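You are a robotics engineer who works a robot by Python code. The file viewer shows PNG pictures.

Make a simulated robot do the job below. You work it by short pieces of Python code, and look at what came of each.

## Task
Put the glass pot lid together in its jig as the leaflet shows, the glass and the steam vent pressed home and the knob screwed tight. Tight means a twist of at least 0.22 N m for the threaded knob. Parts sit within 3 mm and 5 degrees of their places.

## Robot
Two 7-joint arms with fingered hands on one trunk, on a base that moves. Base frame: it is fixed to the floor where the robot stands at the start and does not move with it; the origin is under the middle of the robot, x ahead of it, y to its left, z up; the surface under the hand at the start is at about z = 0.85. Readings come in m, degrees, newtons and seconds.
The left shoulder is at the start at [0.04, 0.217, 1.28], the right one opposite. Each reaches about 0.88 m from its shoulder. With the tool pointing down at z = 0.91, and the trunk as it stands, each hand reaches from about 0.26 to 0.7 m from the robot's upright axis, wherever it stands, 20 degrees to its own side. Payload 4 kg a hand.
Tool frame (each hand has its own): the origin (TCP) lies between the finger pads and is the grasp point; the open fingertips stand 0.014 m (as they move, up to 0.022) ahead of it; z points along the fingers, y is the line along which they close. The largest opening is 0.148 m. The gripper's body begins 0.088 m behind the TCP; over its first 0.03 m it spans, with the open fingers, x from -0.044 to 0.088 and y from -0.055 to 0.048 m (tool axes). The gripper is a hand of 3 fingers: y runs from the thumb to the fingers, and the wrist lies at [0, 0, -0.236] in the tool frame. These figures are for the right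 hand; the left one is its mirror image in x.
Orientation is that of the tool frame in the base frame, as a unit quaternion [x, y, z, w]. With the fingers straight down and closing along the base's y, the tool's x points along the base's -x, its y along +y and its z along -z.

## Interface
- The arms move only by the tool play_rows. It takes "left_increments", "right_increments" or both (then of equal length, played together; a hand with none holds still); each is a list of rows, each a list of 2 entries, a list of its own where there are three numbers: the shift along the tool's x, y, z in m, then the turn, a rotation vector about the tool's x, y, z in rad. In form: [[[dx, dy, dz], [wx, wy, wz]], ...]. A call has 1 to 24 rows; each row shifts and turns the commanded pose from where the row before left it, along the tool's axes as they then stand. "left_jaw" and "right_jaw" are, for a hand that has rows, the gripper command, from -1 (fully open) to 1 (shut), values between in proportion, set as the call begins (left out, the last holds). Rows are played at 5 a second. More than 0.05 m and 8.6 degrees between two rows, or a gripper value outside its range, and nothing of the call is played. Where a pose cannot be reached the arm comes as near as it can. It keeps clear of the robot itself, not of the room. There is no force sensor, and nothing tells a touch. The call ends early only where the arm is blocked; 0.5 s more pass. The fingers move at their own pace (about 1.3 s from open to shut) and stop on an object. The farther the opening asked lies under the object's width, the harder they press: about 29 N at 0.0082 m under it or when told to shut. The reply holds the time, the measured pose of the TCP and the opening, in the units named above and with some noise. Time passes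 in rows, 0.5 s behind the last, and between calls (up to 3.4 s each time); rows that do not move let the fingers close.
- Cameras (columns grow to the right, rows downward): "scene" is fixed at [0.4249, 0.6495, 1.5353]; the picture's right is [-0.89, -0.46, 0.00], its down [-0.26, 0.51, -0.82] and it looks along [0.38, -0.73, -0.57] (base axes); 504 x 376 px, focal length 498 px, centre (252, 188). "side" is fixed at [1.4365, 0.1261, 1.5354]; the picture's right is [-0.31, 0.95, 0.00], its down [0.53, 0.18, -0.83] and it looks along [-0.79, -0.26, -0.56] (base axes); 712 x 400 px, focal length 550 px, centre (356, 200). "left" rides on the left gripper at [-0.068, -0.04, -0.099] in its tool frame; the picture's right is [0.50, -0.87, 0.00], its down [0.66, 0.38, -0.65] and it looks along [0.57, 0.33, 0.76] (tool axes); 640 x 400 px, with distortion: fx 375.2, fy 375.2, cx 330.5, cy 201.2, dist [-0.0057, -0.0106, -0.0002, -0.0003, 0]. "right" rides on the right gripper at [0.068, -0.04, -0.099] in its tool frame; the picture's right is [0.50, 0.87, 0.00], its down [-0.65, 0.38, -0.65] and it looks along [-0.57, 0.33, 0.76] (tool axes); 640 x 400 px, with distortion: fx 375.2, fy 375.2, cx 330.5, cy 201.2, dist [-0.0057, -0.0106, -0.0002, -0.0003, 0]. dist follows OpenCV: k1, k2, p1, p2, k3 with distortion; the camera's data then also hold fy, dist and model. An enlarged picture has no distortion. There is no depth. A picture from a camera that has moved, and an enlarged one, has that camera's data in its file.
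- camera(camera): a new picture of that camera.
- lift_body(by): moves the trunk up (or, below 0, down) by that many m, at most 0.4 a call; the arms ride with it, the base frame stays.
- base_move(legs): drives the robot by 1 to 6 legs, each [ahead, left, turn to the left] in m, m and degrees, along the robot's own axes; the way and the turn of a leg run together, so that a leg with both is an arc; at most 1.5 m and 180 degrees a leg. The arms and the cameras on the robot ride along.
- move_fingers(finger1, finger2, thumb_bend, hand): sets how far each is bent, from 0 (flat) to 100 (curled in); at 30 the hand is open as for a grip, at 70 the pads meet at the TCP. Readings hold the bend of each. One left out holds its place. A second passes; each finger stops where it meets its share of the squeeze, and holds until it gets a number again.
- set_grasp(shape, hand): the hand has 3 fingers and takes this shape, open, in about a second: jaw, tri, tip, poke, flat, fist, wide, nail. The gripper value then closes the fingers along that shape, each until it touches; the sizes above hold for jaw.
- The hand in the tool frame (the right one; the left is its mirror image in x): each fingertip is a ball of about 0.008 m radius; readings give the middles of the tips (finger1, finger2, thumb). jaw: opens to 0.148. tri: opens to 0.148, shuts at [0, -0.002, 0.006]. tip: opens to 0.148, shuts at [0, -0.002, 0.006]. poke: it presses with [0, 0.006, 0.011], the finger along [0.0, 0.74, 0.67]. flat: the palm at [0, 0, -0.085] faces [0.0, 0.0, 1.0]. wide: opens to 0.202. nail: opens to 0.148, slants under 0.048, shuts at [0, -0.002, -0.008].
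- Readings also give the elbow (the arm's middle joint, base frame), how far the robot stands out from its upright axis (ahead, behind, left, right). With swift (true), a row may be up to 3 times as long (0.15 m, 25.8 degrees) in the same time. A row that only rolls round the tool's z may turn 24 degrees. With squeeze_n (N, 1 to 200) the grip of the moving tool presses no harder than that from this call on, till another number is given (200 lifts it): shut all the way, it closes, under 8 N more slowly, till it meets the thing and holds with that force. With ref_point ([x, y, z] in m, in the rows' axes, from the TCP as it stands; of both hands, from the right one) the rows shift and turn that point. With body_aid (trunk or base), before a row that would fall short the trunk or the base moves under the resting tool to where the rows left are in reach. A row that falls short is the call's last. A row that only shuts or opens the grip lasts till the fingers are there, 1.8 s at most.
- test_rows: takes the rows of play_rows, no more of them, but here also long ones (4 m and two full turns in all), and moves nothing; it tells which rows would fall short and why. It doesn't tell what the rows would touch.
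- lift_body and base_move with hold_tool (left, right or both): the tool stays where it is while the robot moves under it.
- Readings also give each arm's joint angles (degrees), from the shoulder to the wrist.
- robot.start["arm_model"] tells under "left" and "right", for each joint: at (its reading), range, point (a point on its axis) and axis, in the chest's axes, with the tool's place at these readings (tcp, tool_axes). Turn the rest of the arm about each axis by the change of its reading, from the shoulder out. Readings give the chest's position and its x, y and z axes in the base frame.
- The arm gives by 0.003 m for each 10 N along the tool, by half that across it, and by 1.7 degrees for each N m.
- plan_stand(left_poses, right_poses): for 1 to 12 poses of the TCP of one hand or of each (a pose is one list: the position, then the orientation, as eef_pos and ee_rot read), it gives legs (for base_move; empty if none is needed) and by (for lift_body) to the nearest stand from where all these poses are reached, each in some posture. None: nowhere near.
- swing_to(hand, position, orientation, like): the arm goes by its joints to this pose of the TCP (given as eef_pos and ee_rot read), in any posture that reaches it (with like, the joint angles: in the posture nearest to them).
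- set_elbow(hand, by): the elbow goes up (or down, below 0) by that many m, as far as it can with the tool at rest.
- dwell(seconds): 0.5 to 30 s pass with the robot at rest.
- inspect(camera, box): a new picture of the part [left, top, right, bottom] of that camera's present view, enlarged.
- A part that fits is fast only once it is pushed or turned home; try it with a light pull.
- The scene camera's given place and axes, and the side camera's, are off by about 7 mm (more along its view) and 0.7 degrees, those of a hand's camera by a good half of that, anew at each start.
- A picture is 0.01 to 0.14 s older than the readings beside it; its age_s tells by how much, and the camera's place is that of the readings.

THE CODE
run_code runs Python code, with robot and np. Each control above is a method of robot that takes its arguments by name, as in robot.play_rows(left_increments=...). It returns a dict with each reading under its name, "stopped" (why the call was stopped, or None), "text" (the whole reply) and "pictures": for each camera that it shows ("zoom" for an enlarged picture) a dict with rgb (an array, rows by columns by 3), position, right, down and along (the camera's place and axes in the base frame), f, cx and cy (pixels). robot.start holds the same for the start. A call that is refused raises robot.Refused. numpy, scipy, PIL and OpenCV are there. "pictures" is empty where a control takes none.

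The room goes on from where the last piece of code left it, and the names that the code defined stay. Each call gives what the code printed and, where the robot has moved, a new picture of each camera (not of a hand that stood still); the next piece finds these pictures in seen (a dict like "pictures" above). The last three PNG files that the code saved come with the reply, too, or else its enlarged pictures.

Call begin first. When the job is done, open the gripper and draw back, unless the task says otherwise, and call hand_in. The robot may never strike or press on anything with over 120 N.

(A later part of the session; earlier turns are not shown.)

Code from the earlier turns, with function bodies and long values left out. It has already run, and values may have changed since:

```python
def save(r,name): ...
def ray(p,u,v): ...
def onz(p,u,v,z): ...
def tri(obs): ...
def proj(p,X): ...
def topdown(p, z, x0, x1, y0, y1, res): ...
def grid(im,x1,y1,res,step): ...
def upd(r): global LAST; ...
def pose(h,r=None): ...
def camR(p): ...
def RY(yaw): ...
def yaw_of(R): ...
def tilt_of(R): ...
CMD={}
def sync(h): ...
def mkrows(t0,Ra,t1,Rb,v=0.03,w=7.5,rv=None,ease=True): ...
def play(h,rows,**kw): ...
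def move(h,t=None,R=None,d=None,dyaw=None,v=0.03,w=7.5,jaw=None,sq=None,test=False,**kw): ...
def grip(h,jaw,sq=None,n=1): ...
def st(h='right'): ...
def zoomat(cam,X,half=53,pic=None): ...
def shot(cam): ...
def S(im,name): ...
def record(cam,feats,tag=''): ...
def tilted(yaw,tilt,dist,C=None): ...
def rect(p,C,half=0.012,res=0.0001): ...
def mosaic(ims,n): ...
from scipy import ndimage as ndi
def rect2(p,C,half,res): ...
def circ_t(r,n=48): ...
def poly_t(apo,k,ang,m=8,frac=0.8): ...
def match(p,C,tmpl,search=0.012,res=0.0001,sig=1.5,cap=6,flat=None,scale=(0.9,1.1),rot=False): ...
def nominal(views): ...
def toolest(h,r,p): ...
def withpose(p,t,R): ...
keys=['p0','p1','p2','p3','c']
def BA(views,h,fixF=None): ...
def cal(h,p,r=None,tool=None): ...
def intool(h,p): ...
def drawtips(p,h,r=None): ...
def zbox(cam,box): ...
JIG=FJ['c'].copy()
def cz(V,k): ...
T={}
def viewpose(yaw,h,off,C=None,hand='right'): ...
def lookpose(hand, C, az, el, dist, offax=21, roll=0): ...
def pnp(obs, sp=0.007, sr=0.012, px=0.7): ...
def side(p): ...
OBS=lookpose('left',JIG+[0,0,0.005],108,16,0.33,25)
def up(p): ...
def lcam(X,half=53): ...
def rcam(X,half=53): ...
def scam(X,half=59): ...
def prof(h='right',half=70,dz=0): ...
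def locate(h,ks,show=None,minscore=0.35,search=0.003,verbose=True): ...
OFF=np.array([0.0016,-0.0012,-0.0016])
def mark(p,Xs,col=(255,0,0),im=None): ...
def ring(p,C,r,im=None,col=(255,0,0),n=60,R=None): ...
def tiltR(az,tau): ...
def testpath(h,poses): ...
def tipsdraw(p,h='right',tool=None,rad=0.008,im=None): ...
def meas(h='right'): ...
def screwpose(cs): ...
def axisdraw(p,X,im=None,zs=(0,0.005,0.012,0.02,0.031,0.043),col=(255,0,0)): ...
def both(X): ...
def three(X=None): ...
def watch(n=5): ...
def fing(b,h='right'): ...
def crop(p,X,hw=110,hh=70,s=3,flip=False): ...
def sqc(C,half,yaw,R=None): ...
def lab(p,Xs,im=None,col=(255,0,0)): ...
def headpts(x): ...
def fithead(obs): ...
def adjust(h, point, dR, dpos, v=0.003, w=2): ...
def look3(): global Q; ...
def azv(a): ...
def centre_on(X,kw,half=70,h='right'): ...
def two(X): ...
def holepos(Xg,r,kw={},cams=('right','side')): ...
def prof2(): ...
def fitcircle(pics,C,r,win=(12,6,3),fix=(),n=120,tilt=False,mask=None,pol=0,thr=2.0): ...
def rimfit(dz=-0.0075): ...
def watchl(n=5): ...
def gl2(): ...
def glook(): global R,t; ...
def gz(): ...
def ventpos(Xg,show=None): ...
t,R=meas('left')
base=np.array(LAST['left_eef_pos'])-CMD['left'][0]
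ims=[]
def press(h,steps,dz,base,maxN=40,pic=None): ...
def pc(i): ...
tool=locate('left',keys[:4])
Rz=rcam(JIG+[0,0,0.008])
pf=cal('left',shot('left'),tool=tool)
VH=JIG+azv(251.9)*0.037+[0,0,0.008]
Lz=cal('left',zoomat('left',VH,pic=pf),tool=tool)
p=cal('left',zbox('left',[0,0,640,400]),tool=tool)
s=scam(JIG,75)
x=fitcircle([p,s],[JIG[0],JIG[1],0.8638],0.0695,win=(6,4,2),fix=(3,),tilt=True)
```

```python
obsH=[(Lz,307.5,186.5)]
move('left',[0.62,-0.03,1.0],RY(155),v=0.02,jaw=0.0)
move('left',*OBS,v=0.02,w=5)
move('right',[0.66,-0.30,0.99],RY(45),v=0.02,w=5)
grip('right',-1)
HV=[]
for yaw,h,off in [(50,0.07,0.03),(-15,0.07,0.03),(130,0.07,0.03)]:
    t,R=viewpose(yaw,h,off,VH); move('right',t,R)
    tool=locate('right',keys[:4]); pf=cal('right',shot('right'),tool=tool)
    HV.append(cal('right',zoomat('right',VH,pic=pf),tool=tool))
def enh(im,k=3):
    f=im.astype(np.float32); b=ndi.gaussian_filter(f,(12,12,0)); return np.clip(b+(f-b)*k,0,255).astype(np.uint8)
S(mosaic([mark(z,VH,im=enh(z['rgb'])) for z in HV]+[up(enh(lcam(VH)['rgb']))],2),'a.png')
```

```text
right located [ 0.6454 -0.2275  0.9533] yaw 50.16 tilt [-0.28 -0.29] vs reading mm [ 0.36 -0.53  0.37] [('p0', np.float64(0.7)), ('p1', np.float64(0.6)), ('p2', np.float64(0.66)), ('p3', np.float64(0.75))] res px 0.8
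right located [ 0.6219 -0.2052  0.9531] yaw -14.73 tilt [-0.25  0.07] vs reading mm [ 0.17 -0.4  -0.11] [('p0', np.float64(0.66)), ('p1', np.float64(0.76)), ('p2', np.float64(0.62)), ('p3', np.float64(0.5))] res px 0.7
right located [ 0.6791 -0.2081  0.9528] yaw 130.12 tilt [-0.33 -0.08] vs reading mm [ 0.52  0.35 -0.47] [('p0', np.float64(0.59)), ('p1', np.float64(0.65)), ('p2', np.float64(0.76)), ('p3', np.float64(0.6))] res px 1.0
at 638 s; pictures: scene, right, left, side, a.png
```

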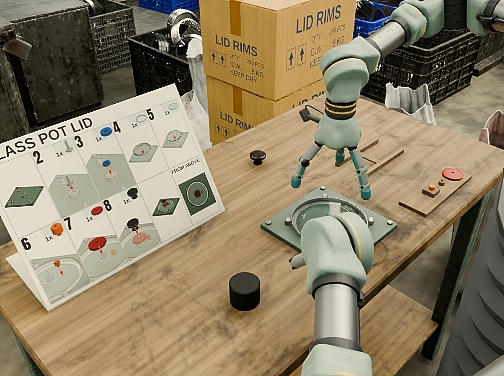

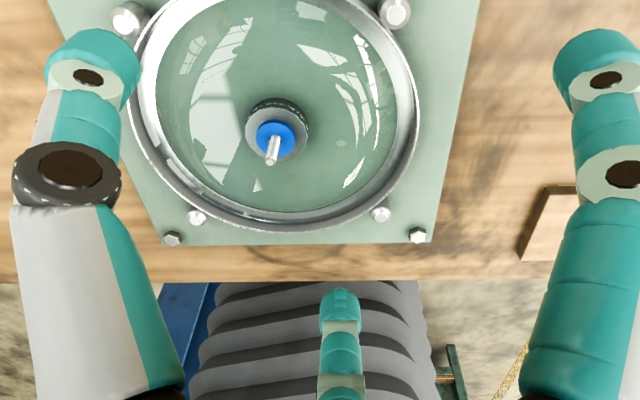

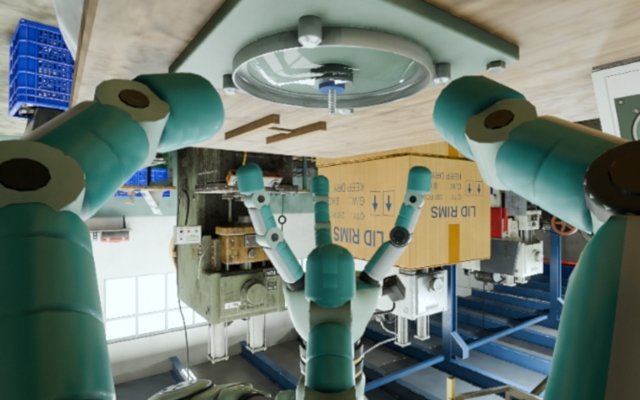

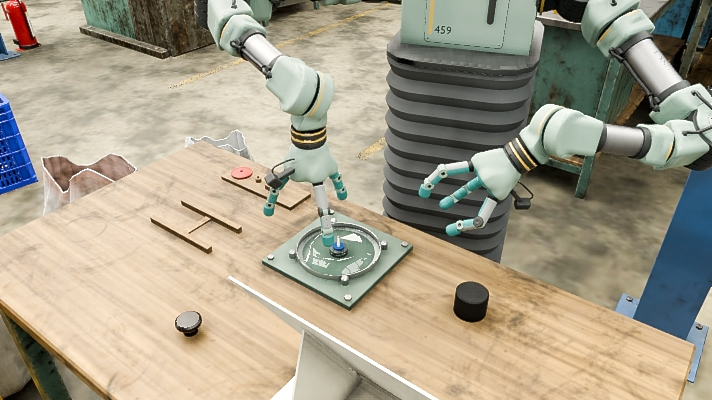

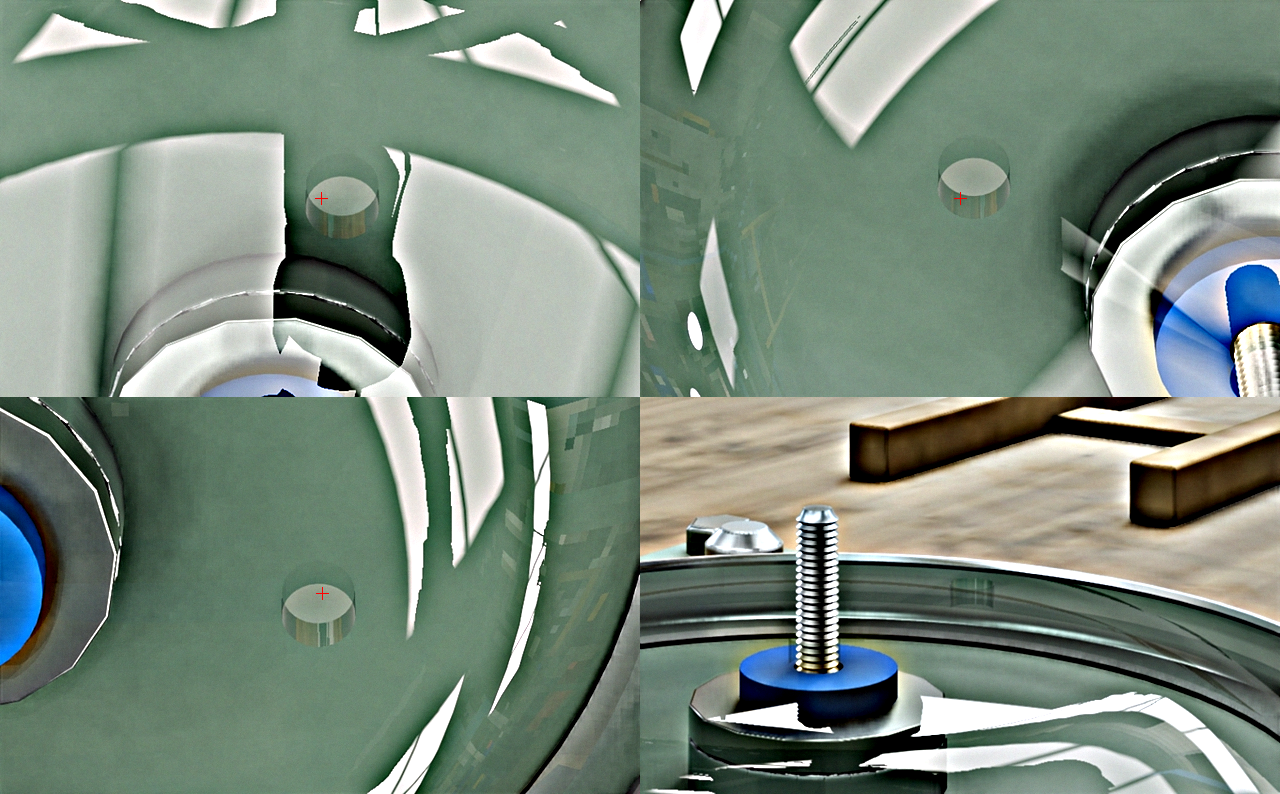

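```python
VH,e=tri([(HV[0],342.5,208),(HV[1],333.5,188.5),(HV[2],318.5,218.5)]); print(VH,e,tri([(HV[0],342.5,208),(HV[1],333.5,188.5),(HV[2],318.5,218.5)]+obsH))
print('r',np.linalg.norm((VH-JIG)[:2]),'az',np.degrees(np.arctan2(*(VH-JIG)[1::-1]))%360,'dia',np.linalg.norm(onz(HV[0],305.5,208,VH[2])-onz(HV[0],379.5,208,VH[2])))
VT=T['vent'][0].copy()
move('right',np.array([VT[0],VT[1],0.95])+OFF,RY(50))
upd(robot.set_grasp(shape='tri',hand='right')); grip('right',0.66,sq=200)
move('right',np.array([VT[0],VT[1],0.905])+OFF,v=0.01)
VK=dict(tmpl=circ_t(0.0016),sig=1.3,flat=0.001)
e,m,z=centre_on(VT,VK,53); print(e*1000,m['score'])
move('right',d=[e[0],e[1],0.8905-z['tool'][0][2]],v=0.004)
e,m,z=centre_on(VT,VK,53); print(e*1000,m['score']); st()
move('right',d=[e[0],e[1],0])
base=np.array(LAST['right_eef_pos'])-CMD['right'][0]
S(z,'a.png'); S(scam(VT),'b.png')
```

```text
[ 0.6525 -0.1987  0.8824] [0.0001, 0.0001, 0.0001] (array([ 0.6526, -0.1987,  0.8826]), [0.0001, 0.0001, 0.0001, 0.0002])
r 0.03678720955840035 az 248.8129705105875 dia 0.006833056915337299
[  2.8813   0.7815 -25.0433] 0.9958266493257785
[-0.9222  0.6918 -9.7025] 0.993247455344931
right pos [ 0.4955 -0.3814  0.8906] yaw 50.3 tilt [-0.1   0.21] meas-cmd mm [-2.8  0.8  2.5] rot [0.21 0.1  0.31] open 0.0241 J [77.4, 75.4, -109.2, 128.3, -136.0, 80.2, 75.0] clk 649.2
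at 650 s; pictures: scene, right, side, a.png, b.png
```

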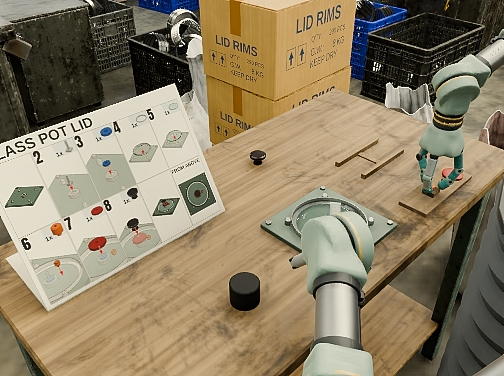

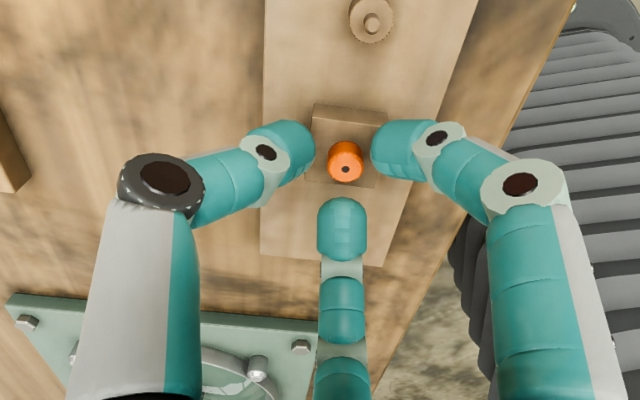

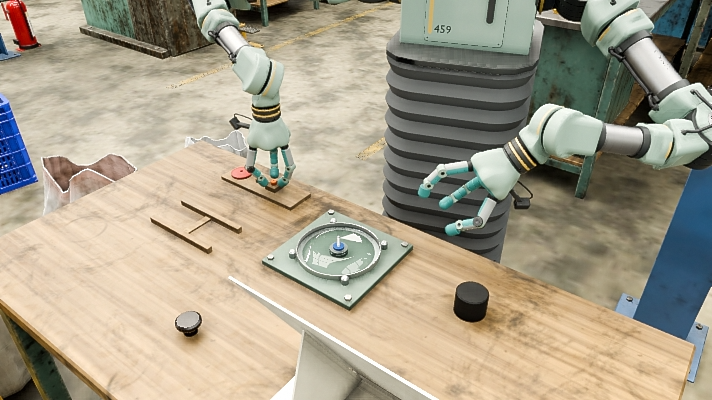

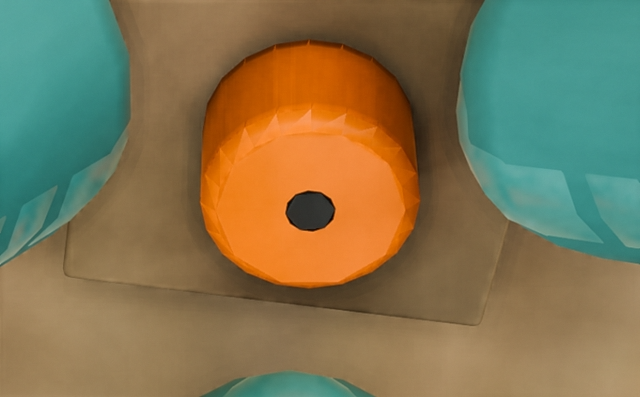

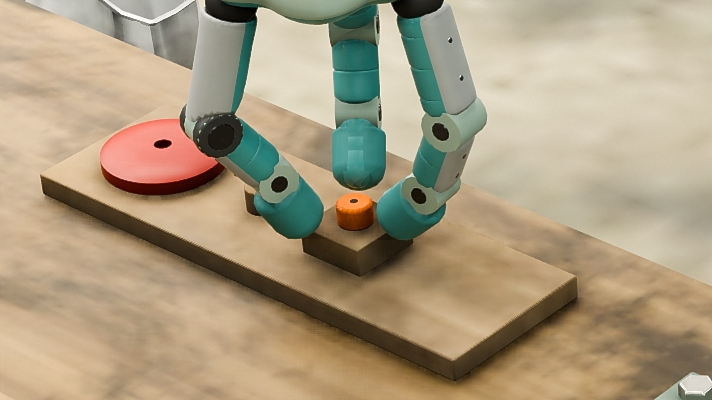

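```python
grip('right',0.76)
e,m,z=centre_on(VT,VK,53); print(e*1000,m['score'])
move('right',d=[e[0],e[1],-0.002],v=0.002)
ims=[]
for i in range(4):
    move('right',d=[0,0,-0.001],v=0.001); t,R=meas()
    s=scam(VT); q=crop(s,VT,110,70,3); ims.append(q['rgb'])
    z=rcam(VT); m=match(z,VT,search=0.004,**VK); print(t,CMD['right'][0][2],m['uv'],intool('right',z)['cx'],(m['X']-z['tool'][0])*1000,[f[2] for f in LAST['right_fingertips']])
S(mosaic(ims,2),'a.png')
```

```text
[-0.4124 -0.1464 -9.1936] 0.9941189843046753
[ 0.4932 -0.3808  0.8872] 0.8850845655621321 [311.0051 211.1496] 256.9 [ 1.2244 -0.1973 -6.4283] [0.0067, 0.0057, 0.0066]
[ 0.4939 -0.3809  0.8872] 0.8840845655621321 [303.287 217.064] 244.8 [ 1.0214  0.2799 -6.4062] [0.0056, 0.0057, 0.0066]
[ 0.4942 -0.38    0.8863] 0.8830845655621321 [297.5606 213.471 ] 245.9 [ 1.2122 -0.9614 -5.4906] [0.0061, 0.0057, 0.0066]
[ 0.4943 -0.3801  0.8856] 0.8820845655621321 [296.4876 207.3401] 238.7 [ 0.8661 -1.1458 -4.8714] [0.0061, 0.0057, 0.0056]
at 656 s; pictures: scene, right, side, a.png
```

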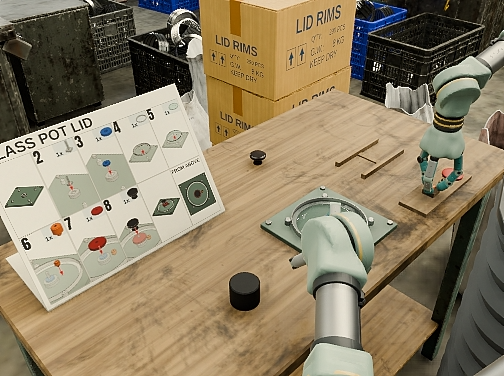

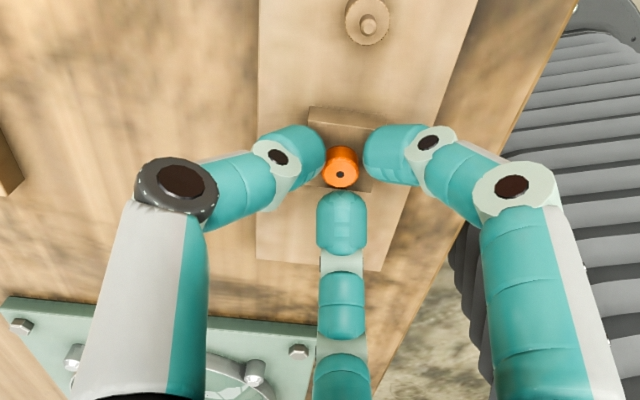

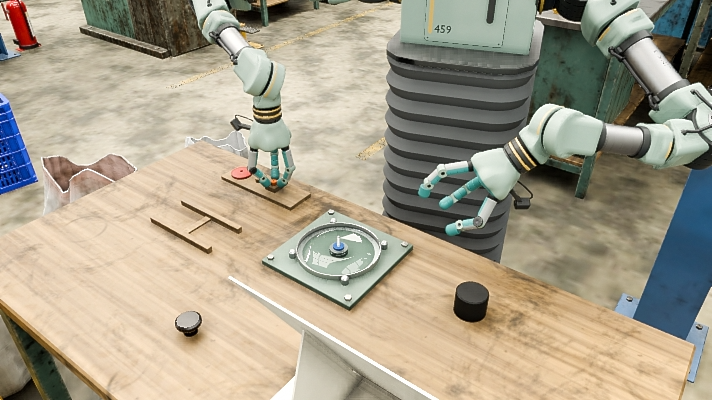

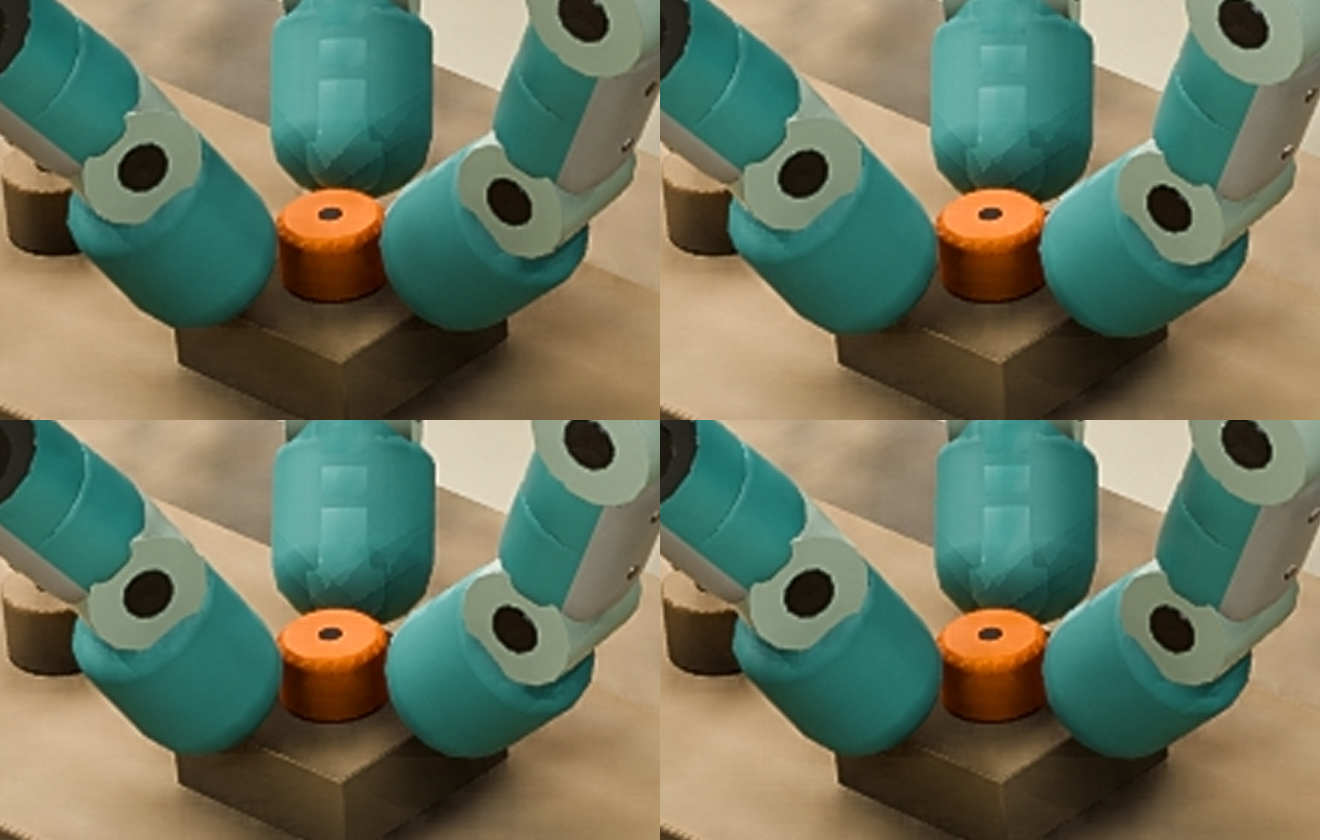

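```python
move('right',d=[0,0,0.002],v=0.002)
e,m,z=centre_on(VT,VK,53); print(e*1000)
move('right',d=[e[0],e[1],0])
e,m,z=centre_on(VT,VK,53); print(e*1000)
move('right',d=[e[0]*0.6,e[1]*0.6,-0.0011])
e,m,z=centre_on(VT,VK,53); print(e*1000)
ims=[]
def two(X):
    ims.append(zbox('right',[285,135,400,207])['rgb']); ims.append(crop(scam(X),X,107,66,3)['rgb'])
grip('right',0.87,sq=200); watch(3); two(VT); print(LAST['right_opening'])
move('right',d=[0,0,0.003],v=0.001); watch(5); two(VT); print(LAST['right_opening'])
S(mosaic(ims,2),'a.png')
```

```text
[ 1.4771 -0.7599 -5.7692]
[ 0.1937  0.9302 -5.9086]
[ 0.0308  0.4034 -6.0137]
 r [11.7 11.7 12.2] z [4.1 3.3 3.8] spread 1.2
0.0163
 r [11.4 11.7 12.2] z [2.  3.3 3.8] spread 2.1
0.0168
at 666 s; pictures: scene, side, a.png
```

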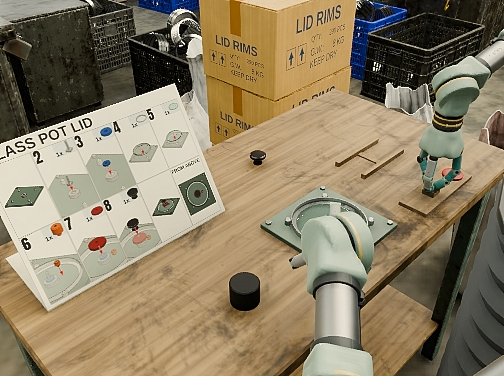

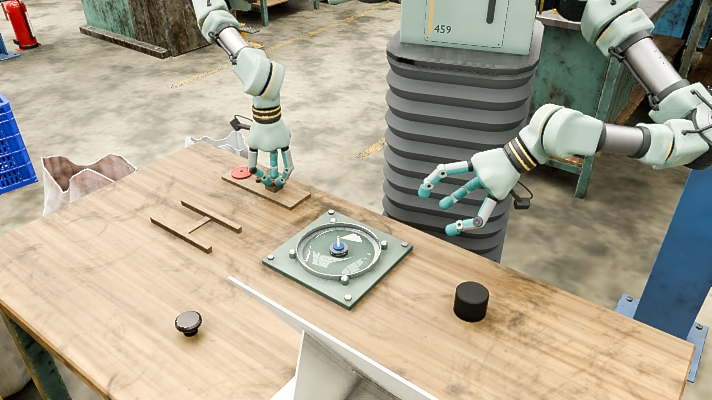

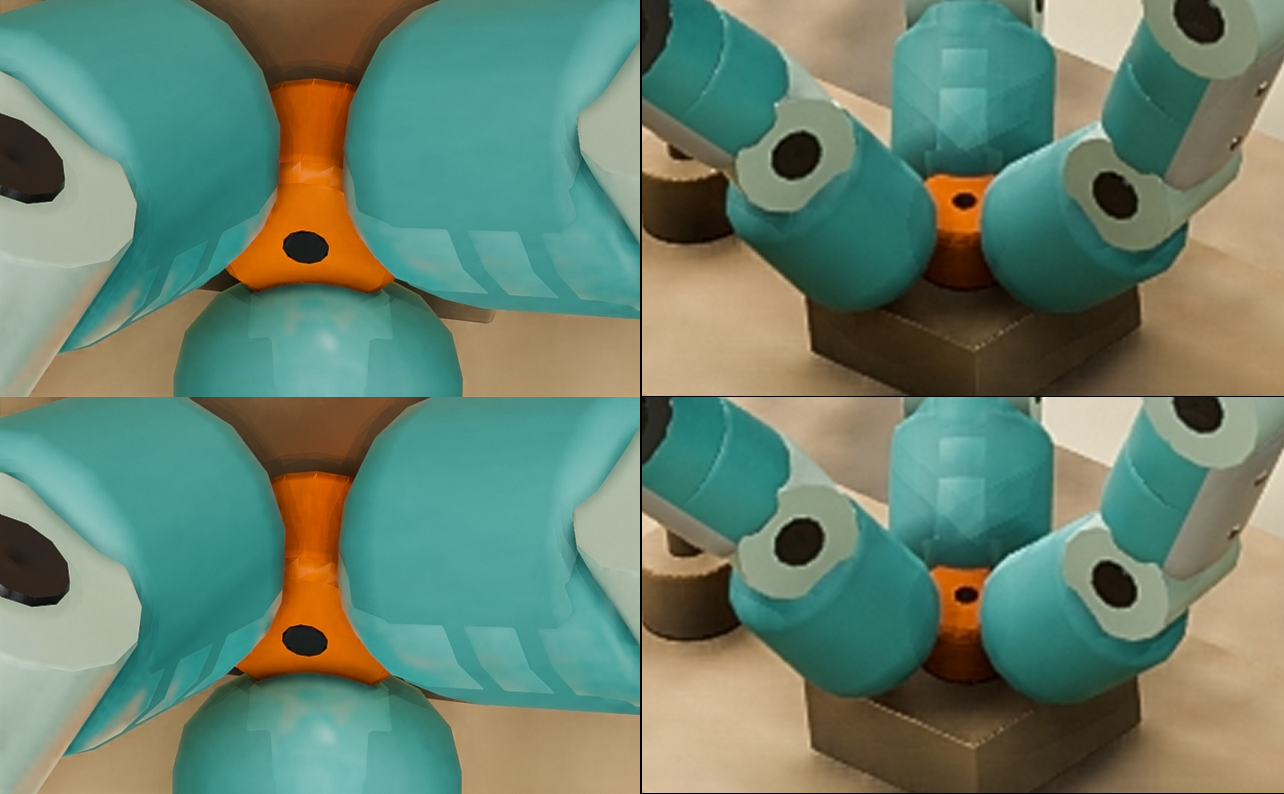

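```python
ims=[]
move('right',d=[0,0,0.002],v=0.001); watch(1); two(VT); print(LAST['right_opening'],LAST['right_eef_pos'])
upd(robot.dwell(seconds=3)); watch(1); two(VT); print(LAST['right_opening'],LAST['right_eef_pos'])
S(mosaic(ims,2),'a.png')
```

```text
r [8.8 9.4 6.9] z [3.1 4.3 1.5] spread 0.0
0.0138 [0.4949, -0.3809, 0.8918]
 r [8.8 9.3 6.9] z [3.1 3.1 1.5] spread 0.0
0.0138 [0.4949, -0.3808, 0.8919]
at 672 s; pictures: scene, right, side, a.png
```

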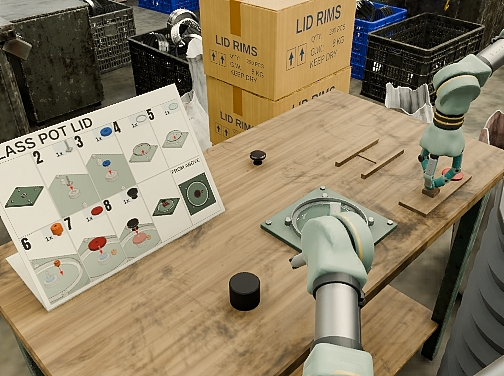

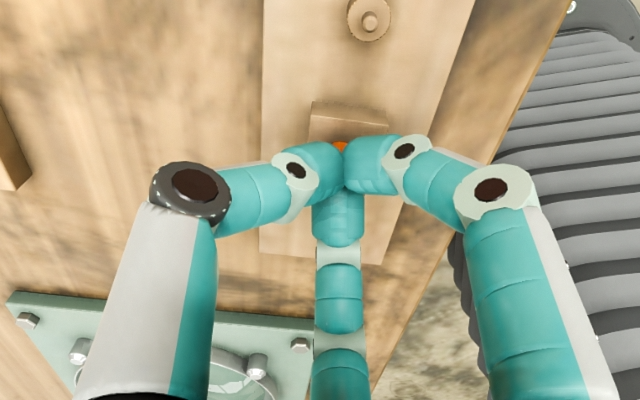

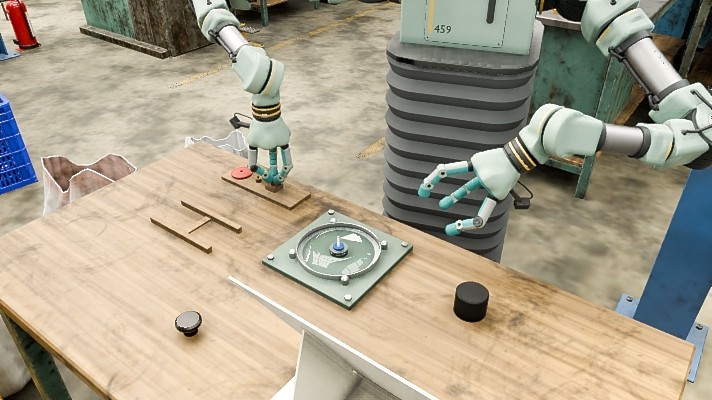

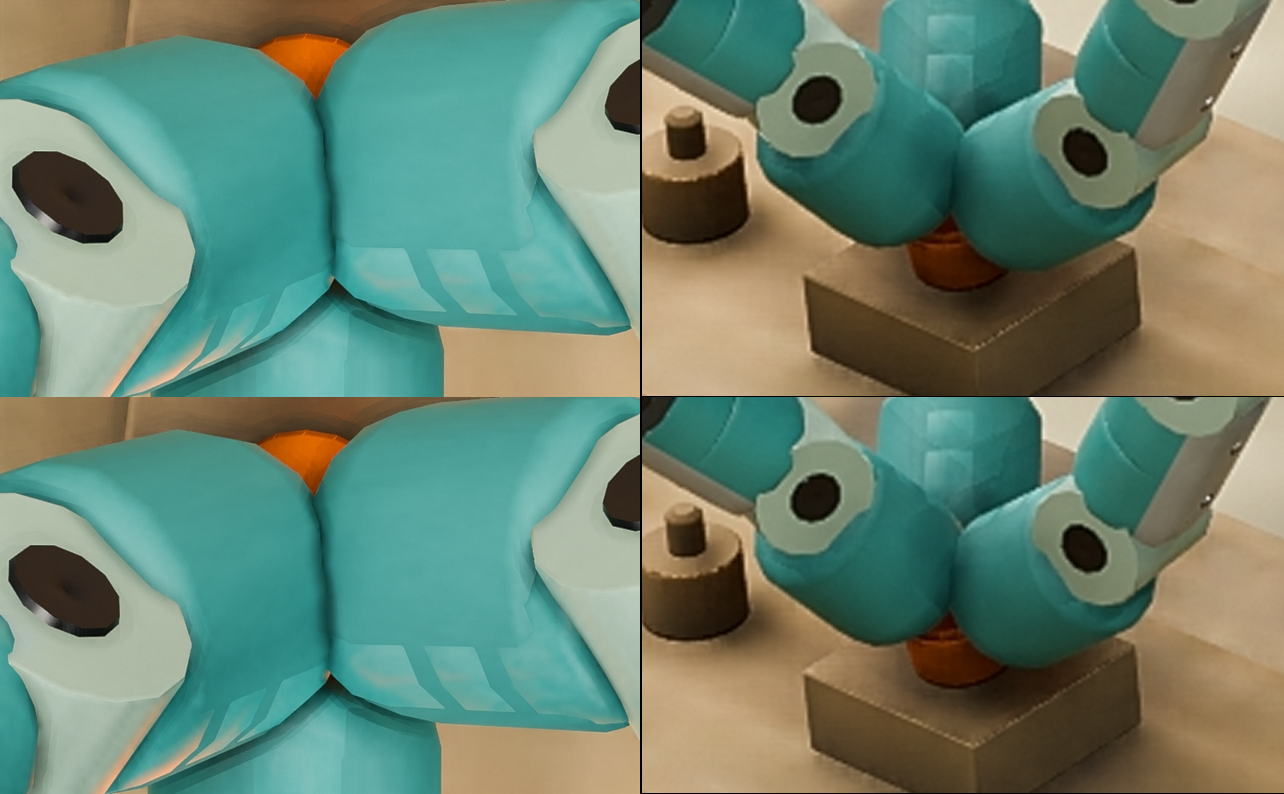

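```python
import inspect as _i
print(VT, VK)
print(st('right'))
```

```text
[ 0.4938 -0.3818  0.8808] {'tmpl': (array([[ 0.0016,  0.    ],
       [ 0.0016,  0.0002],
       [ 0.0015,  0.0004],
       [ 0.0015,  0.0006],
       [ 0.0014,  0.0008],
       [ 0.0013,  0.001 ],
       [ 0.0011,  0.0011],
       [ 0.001 ,  0.0013],
       [ 0.0008,  0.0014],
       [ 0.0006,  0.0015],
       [ 0.0004,  0.0015],
       [ 0.0002,  0.0016],
       [ 0.    ,  0.0016],
       [-0.0002,  0.0016],
       [-0.0004,  0.0015],
       [-0.0006,  0.0015],
       [-0.0008,  0.0014],
       [-0.001 ,  0.0013],
       [-0.0011,  0.0011],
       [-0.0013,  0.001 ],
       [-0.0014,  0.0008],
       [-0.0015,  0.0006],
       [-0.0015,  0.0004],
       [-0.0016,  0.0002],
       [-0.0016,  0.    ],
       [-0.0016, -0.0002],
       [-0.0015, -0.0004],
       [-0.0015, -0.0006],
       [-0.0014, -0.0008],
       [-0.0013, -0.001 ],
       [-0.0011, -0.0011],
       [-0.001 , -0.0013],
       [-0.0008, -0.0014],
       [-0.0006, -0.0015],
       [-0.0004, -0.0015],
       [-0.0002, -0.0016],
       [-0.    , -0.0016],
       [ 0.0002, -0.0016],
       [ 0.0004, -0.0015],
       [ 0.0006, -0.0015],
       [ 0.0008, -0.0014],
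       [ 0.001 , -0.0013],
       [ 0.0011, -0.0011],
       [ 0.0013, -0.001 ],
       [ 0.0014, -0.0008],
       [ 0.0015, -0.0006],
       [ 0.0015, -0.0004],
       [ 0.0016, -0.0002]]), array([[ 1.    ,  0.    ],
       [ 0.9914,  0.1305],
       [ 0.9659,  0.2588],
       [ 0.9239,  0.3827],
       [ 0.866 ,  0.5   ],
       [ 0.7934,  0.6088],
       [ 0.7071,  0.7071],
       [ 0.6088,  0.7934],
       [ 0.5   ,  0.866 ],
       [ 0.3827,  0.9239],
       [ 0.2588,  0.9659],
       [ 0.1305,  0.9914],
       [ 0.    ,  1.    ],
       [-0.1305,  0.9914],
       [-0.2588,  0.9659],
       [-0.3827,  0.9239],
       [-0.5   ,  0.866 ],
       [-0.6088,  0.7934],
       [-0.7071,  0.7071],
       [-0.7934,  0.6088],
       [-0.866 ,  0.5   ],
       [-0.9239,  0.3827],
       [-0.9659,  0.2588],
       [-0.9914,  0.1305],
       [-1.    ,  0.    ],
       [-0.9914, -0.1305],
       [-0.9659, -0.2588],
       [-0.9239, -0.3827],
       [-0.866 , -0.5   ],
       [-0.7934, -0.6088],
       [-0.7071, -0.7071],
       [-0.6088, -0.7934],
       [-0.5   , -0.866 ],
       [-0.3827, -0.9239],
       [-0.2588, -0.9659],
       [-0.1305, -0.9914],
       [-0.    , -1.    ],
       [ 0.1305, -0.9914],
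       [ 0.2588, -0.9659],
       [ 0.3827, -0.9239],
       [ 0.5   , -0.866 ],
       [ 0.6088, -0.7934],
       [ 0.7071, -0.7071],
       [ 0.7934, -0.6088],
       [ 0.866 , -0.5   ],
       [ 0.9239, -0.3827],
       [ 0.9659, -0.2588],
       [ 0.9914, -0.1305]])), 'sig': 1.3, 'flat': 0.001}
right pos [ 0.4949 -0.3808  0.8919] yaw 50.2 tilt [-0.05  0.1 ] meas-cmd mm [-3.6  1.1  3.9] rot [0.1  0.05 0.16] open 0.0138 J [77.2, 75.5, -108.8, 128.5, -136.2, 80.5, 75.0] clk 671.7
None
at 672 s; pictures: none, as the robot has not moved
```

```python
grip('right',0.66,200)
move('right',d=[0,0,0.015],v=0.005)
st('right')
e,m,z=centre_on(VT,VK,70)
print(e*1000,m['X'])
a=axisdraw(z,VT,zs=(0,-0.0097))
b=scam(VT,40)
S(mosaic([a,axisdraw(b,VT,zs=(0,-0.0097))],2),'a.png')
print(LAST['right_fingertips'])
```

```text
right pos [ 0.4959 -0.3819  0.9052] yaw 50.2 tilt [-0.1   0.21] meas-cmd mm [-2.6 -0.   2.2] rot [0.21 0.1  0.16] open 0.0262 J [78.8, 76.3, -107.9, 129.7, -135.1, 82.9, 73.6] clk 674.3
[ -0.2786   0.5612 -24.9121] [ 0.4953 -0.381   0.8808]
[[0.0183, 0.0118, 0.0062], [-0.0181, 0.0108, 0.0062], [0.0001, -0.0212, 0.0061]]
at 675 s; pictures: scene, right, side, a.png
```

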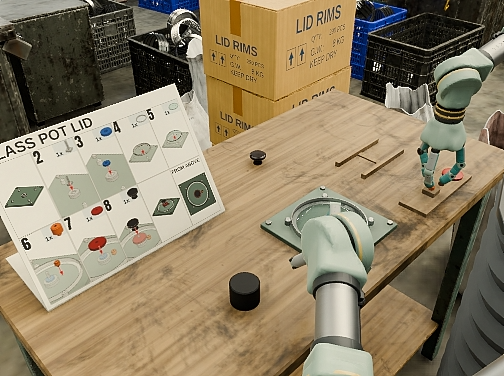

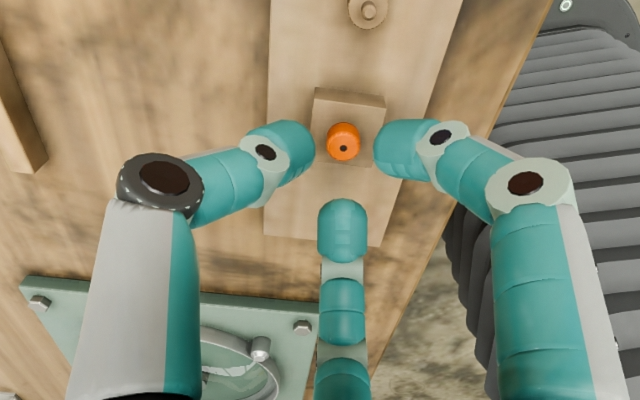

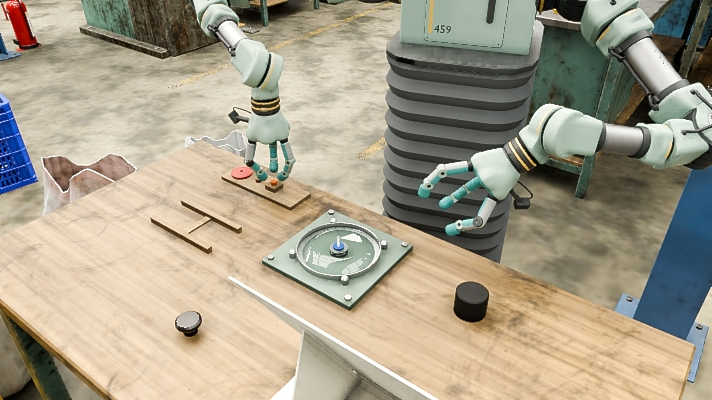

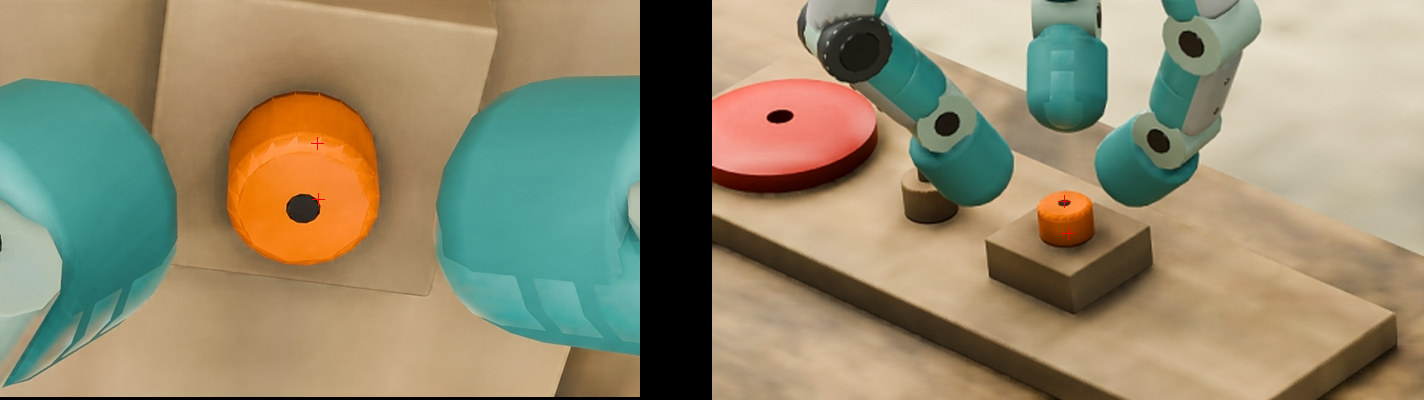

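```python
move('right',d=[0,0,0.015],v=0.01)
upd(robot.set_grasp(shape='nail',hand='right'))
print(LAST['right_fingertips'],LAST['right_gripper_opening'] if 'right_gripper_opening' in LAST else [k for k in LAST])
ims=[]
for j in [0.4,0.6,0.7,0.8,0.87,0.95]:
    grip('right',j,200); upd(robot.dwell(seconds=0.5))
    print(j,LAST['right_fingertips']); st('right')
    if j in (0.6,0.8,0.95):
        t,R=pose('right')
        ims.append(tipsdraw(scam(t,40))); ims.append(tipsdraw(rcam(t,100)))
S(mosaic(ims,2),'a.png')
```

```text
[[0.0697, 0.0401, 0.0069], [-0.0699, 0.0402, 0.0061], [-0.0004, -0.0811, 0.0063]] ['stopped', 'text', 'clock', 'left_eef_pos', 'left_ee_rot', 'left_opening', 'left_shape', 'left_bend', 'left_fingertips', 'left_joint angles', 'left_elbow', 'right_eef_pos', 'right_ee_rot', 'right_opening', 'right_shape', 'right_bend', 'right_fingertips', 'right_joint angles', 'right_elbow', 'trunk travel left (down, up)', 'robot x, y, heading', 'stands out', 'chest position', 'chest axes', 'pictures']
0.4 [[0.0261, 0.015, -0.0091], [-0.0259, 0.0147, -0.0085], [0.0003, -0.03, -0.0081]]
right pos [ 0.4961 -0.3814  0.9217] yaw 50.2 tilt [-0.1   0.21] meas-cmd mm [-2.4  0.5  3.7] rot [0.21 0.1  0.16] open 0.0472 J [80.6, 77.1, -106.8, 131.0, -134.0, 85.5, 72.3] clk 679.4
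0.6 [[0.0183, 0.012, -0.0089], [-0.0193, 0.0101, -0.0076], [0.0005, -0.023, -0.0077]]
right pos [ 0.4961 -0.3814  0.9217] yaw 50.2 tilt [-0.1   0.21] meas-cmd mm [-2.4  0.5  3.7] rot [0.21 0.1  0.16] open 0.0292 J [80.6, 77.1, -106.8, 131.0, -134.0, 85.5, 72.3] clk 681.2
0.7 [[0.0156, 0.0092, -0.0081], [-0.0155, 0.0089, -0.0075], [0.0001, -0.0189, -0.0077]]
right pos [ 0.4961 -0.3814  0.9217] yaw 50.2 tilt [-0.1   0.21] meas-cmd mm [-2.4  0.5  3.7] rot [0.21 0.1  0.16] open 0.021 J [80.6, 77.1, -106.8, 131.0, -134.0, 85.5, 72.3] clk 682.8
0.8 [[0.0138, 0.008, -0.0073], [-0.0129, 0.0076, -0.008], [0.0001, -0.0155, -0.0077]]
right pos [ 0.4961 -0.3814  0.9217] yaw 50.2 tilt [-0.1   0.21] meas-cmd mm [-2.4  0.5  3.7] rot [0.21 0.1  0.16] open 0.0142 J [80.6, 77.1, -106.8, 131.0, -134.0, 85.5, 72.3] clk 684.2
0.87 [[0.0113, 0.0058, -0.0086], [-0.0097, 0.0058, -0.008], [0.0001, -0.0125, -0.0083]]
right pos [ 0.4961 -0.3814  0.9217] yaw 50.2 tilt [-0.1   0.21] meas-cmd mm [-2.4  0.5  3.7] rot [0.21 0.1  0.16] open 0.0093 J [80.6, 77.1, -106.8, 131.0, -134.0, 85.5, 72.3] clk 685.6
0.95 [[0.009, 0.0057, -0.0074], [-0.0087, 0.0045, -0.0094], [0.0001, -0.0095, -0.0081]]
right pos [ 0.4961 -0.3814  0.9217] yaw 50.2 tilt [-0.1   0.21] meas-cmd mm [-2.4  0.5  3.7] rot [0.21 0.1  0.16] open 0.005 J [80.6, 77.1, -106.8, 131.0, -134.0, 85.5, 72.3] clk 687.1
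at 687 s; pictures: scene, right, side, a.png
```

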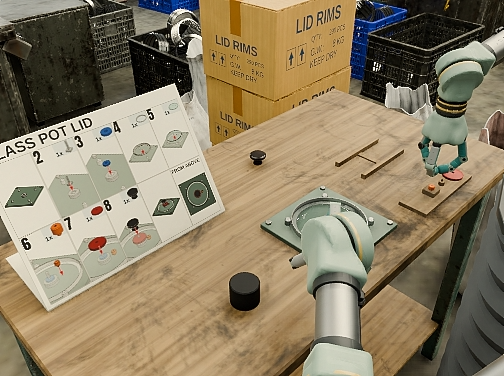

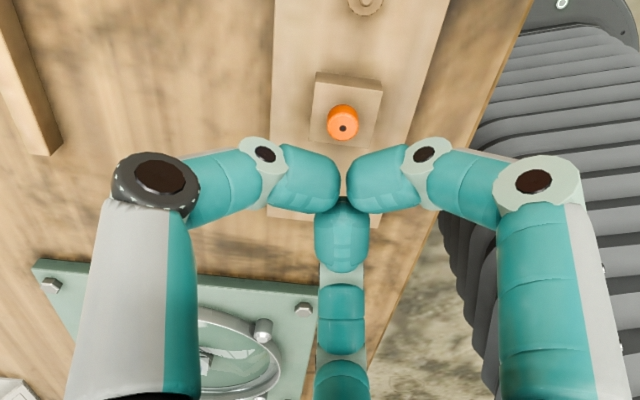

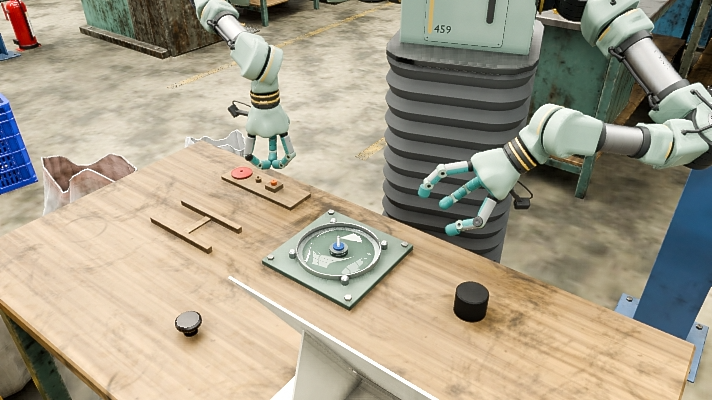

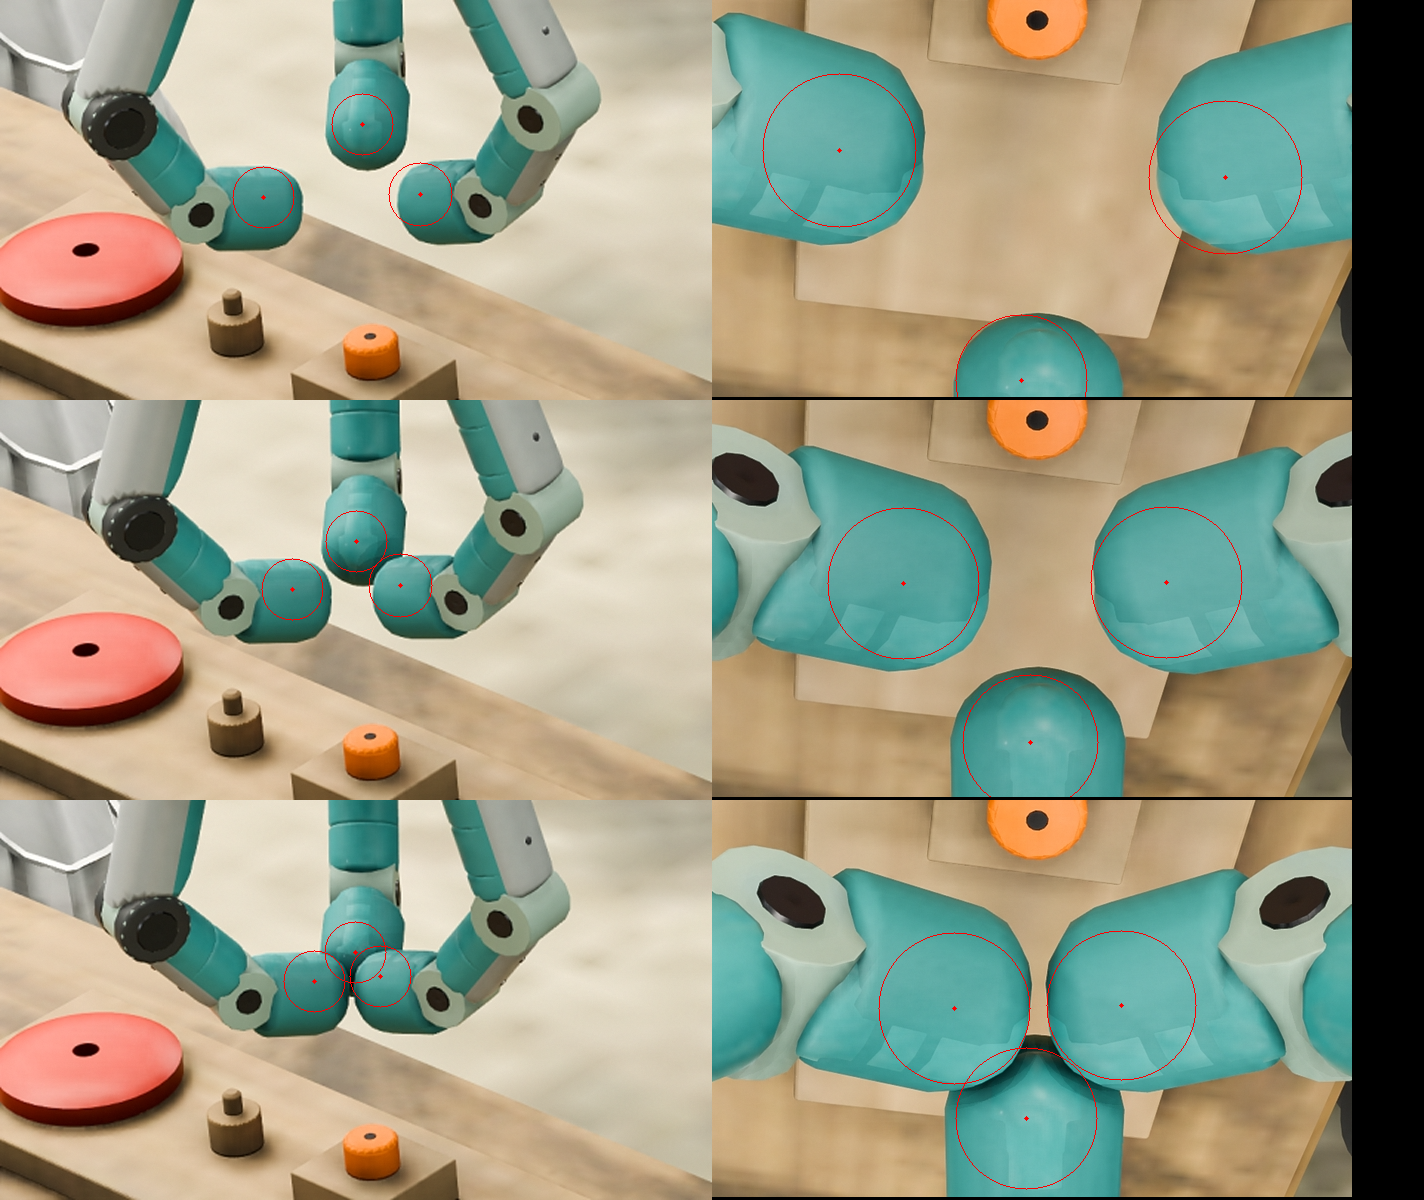

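```python
grip('right',0.66,200)
move('right',d=[0,0,-0.029],v=0.01)
st('right')
for k in range(2):
    e,m,z=centre_on(VT,VK,70); print(e*1000,m['X'])
    if np.hypot(e[0],e[1])>0.0005: move('right',d=[e[0],e[1],0],v=0.003)
st('right')
base=np.array(LAST['right_eef_pos'])-CMD['right'][0]
ims=[tipsdraw(z), tipsdraw(scam(VT,35))]
S(mosaic(ims,2),'a.png')
print(base*1000, LAST['right_fingertips'])
```

```text
right pos [ 0.4955 -0.3813  0.8915] yaw 50.2 tilt [-0.1   0.21] meas-cmd mm [-3.   0.6  2.5] rot [0.21 0.1  0.16] open 0.0243 J [76.2, 75.4, -107.7, 128.4, -136.3, 80.9, 74.8] clk 689.3
[ -0.2316  -0.6373 -10.5772] [ 0.4953 -0.3814  0.8808]
[ -0.3187   0.6694 -10.2265] [ 0.4959 -0.381   0.8808]
right pos [ 0.4943 -0.3803  0.8906] yaw 50.2 tilt [-0.1   0.21] meas-cmd mm [-3.7  1.6  1.6] rot [0.21 0.1  0.16] open 0.0243 J [76.1, 75.5, -107.7, 128.5, -136.4, 80.8, 74.9] clk 691.3
[-3.6837  1.5557  1.6154] [[0.0182, 0.0103, -0.0081], [-0.0186, 0.0096, -0.0096], [0.0, -0.0194, -0.0075]]
at 691 s; pictures: scene, right, side, a.png
```

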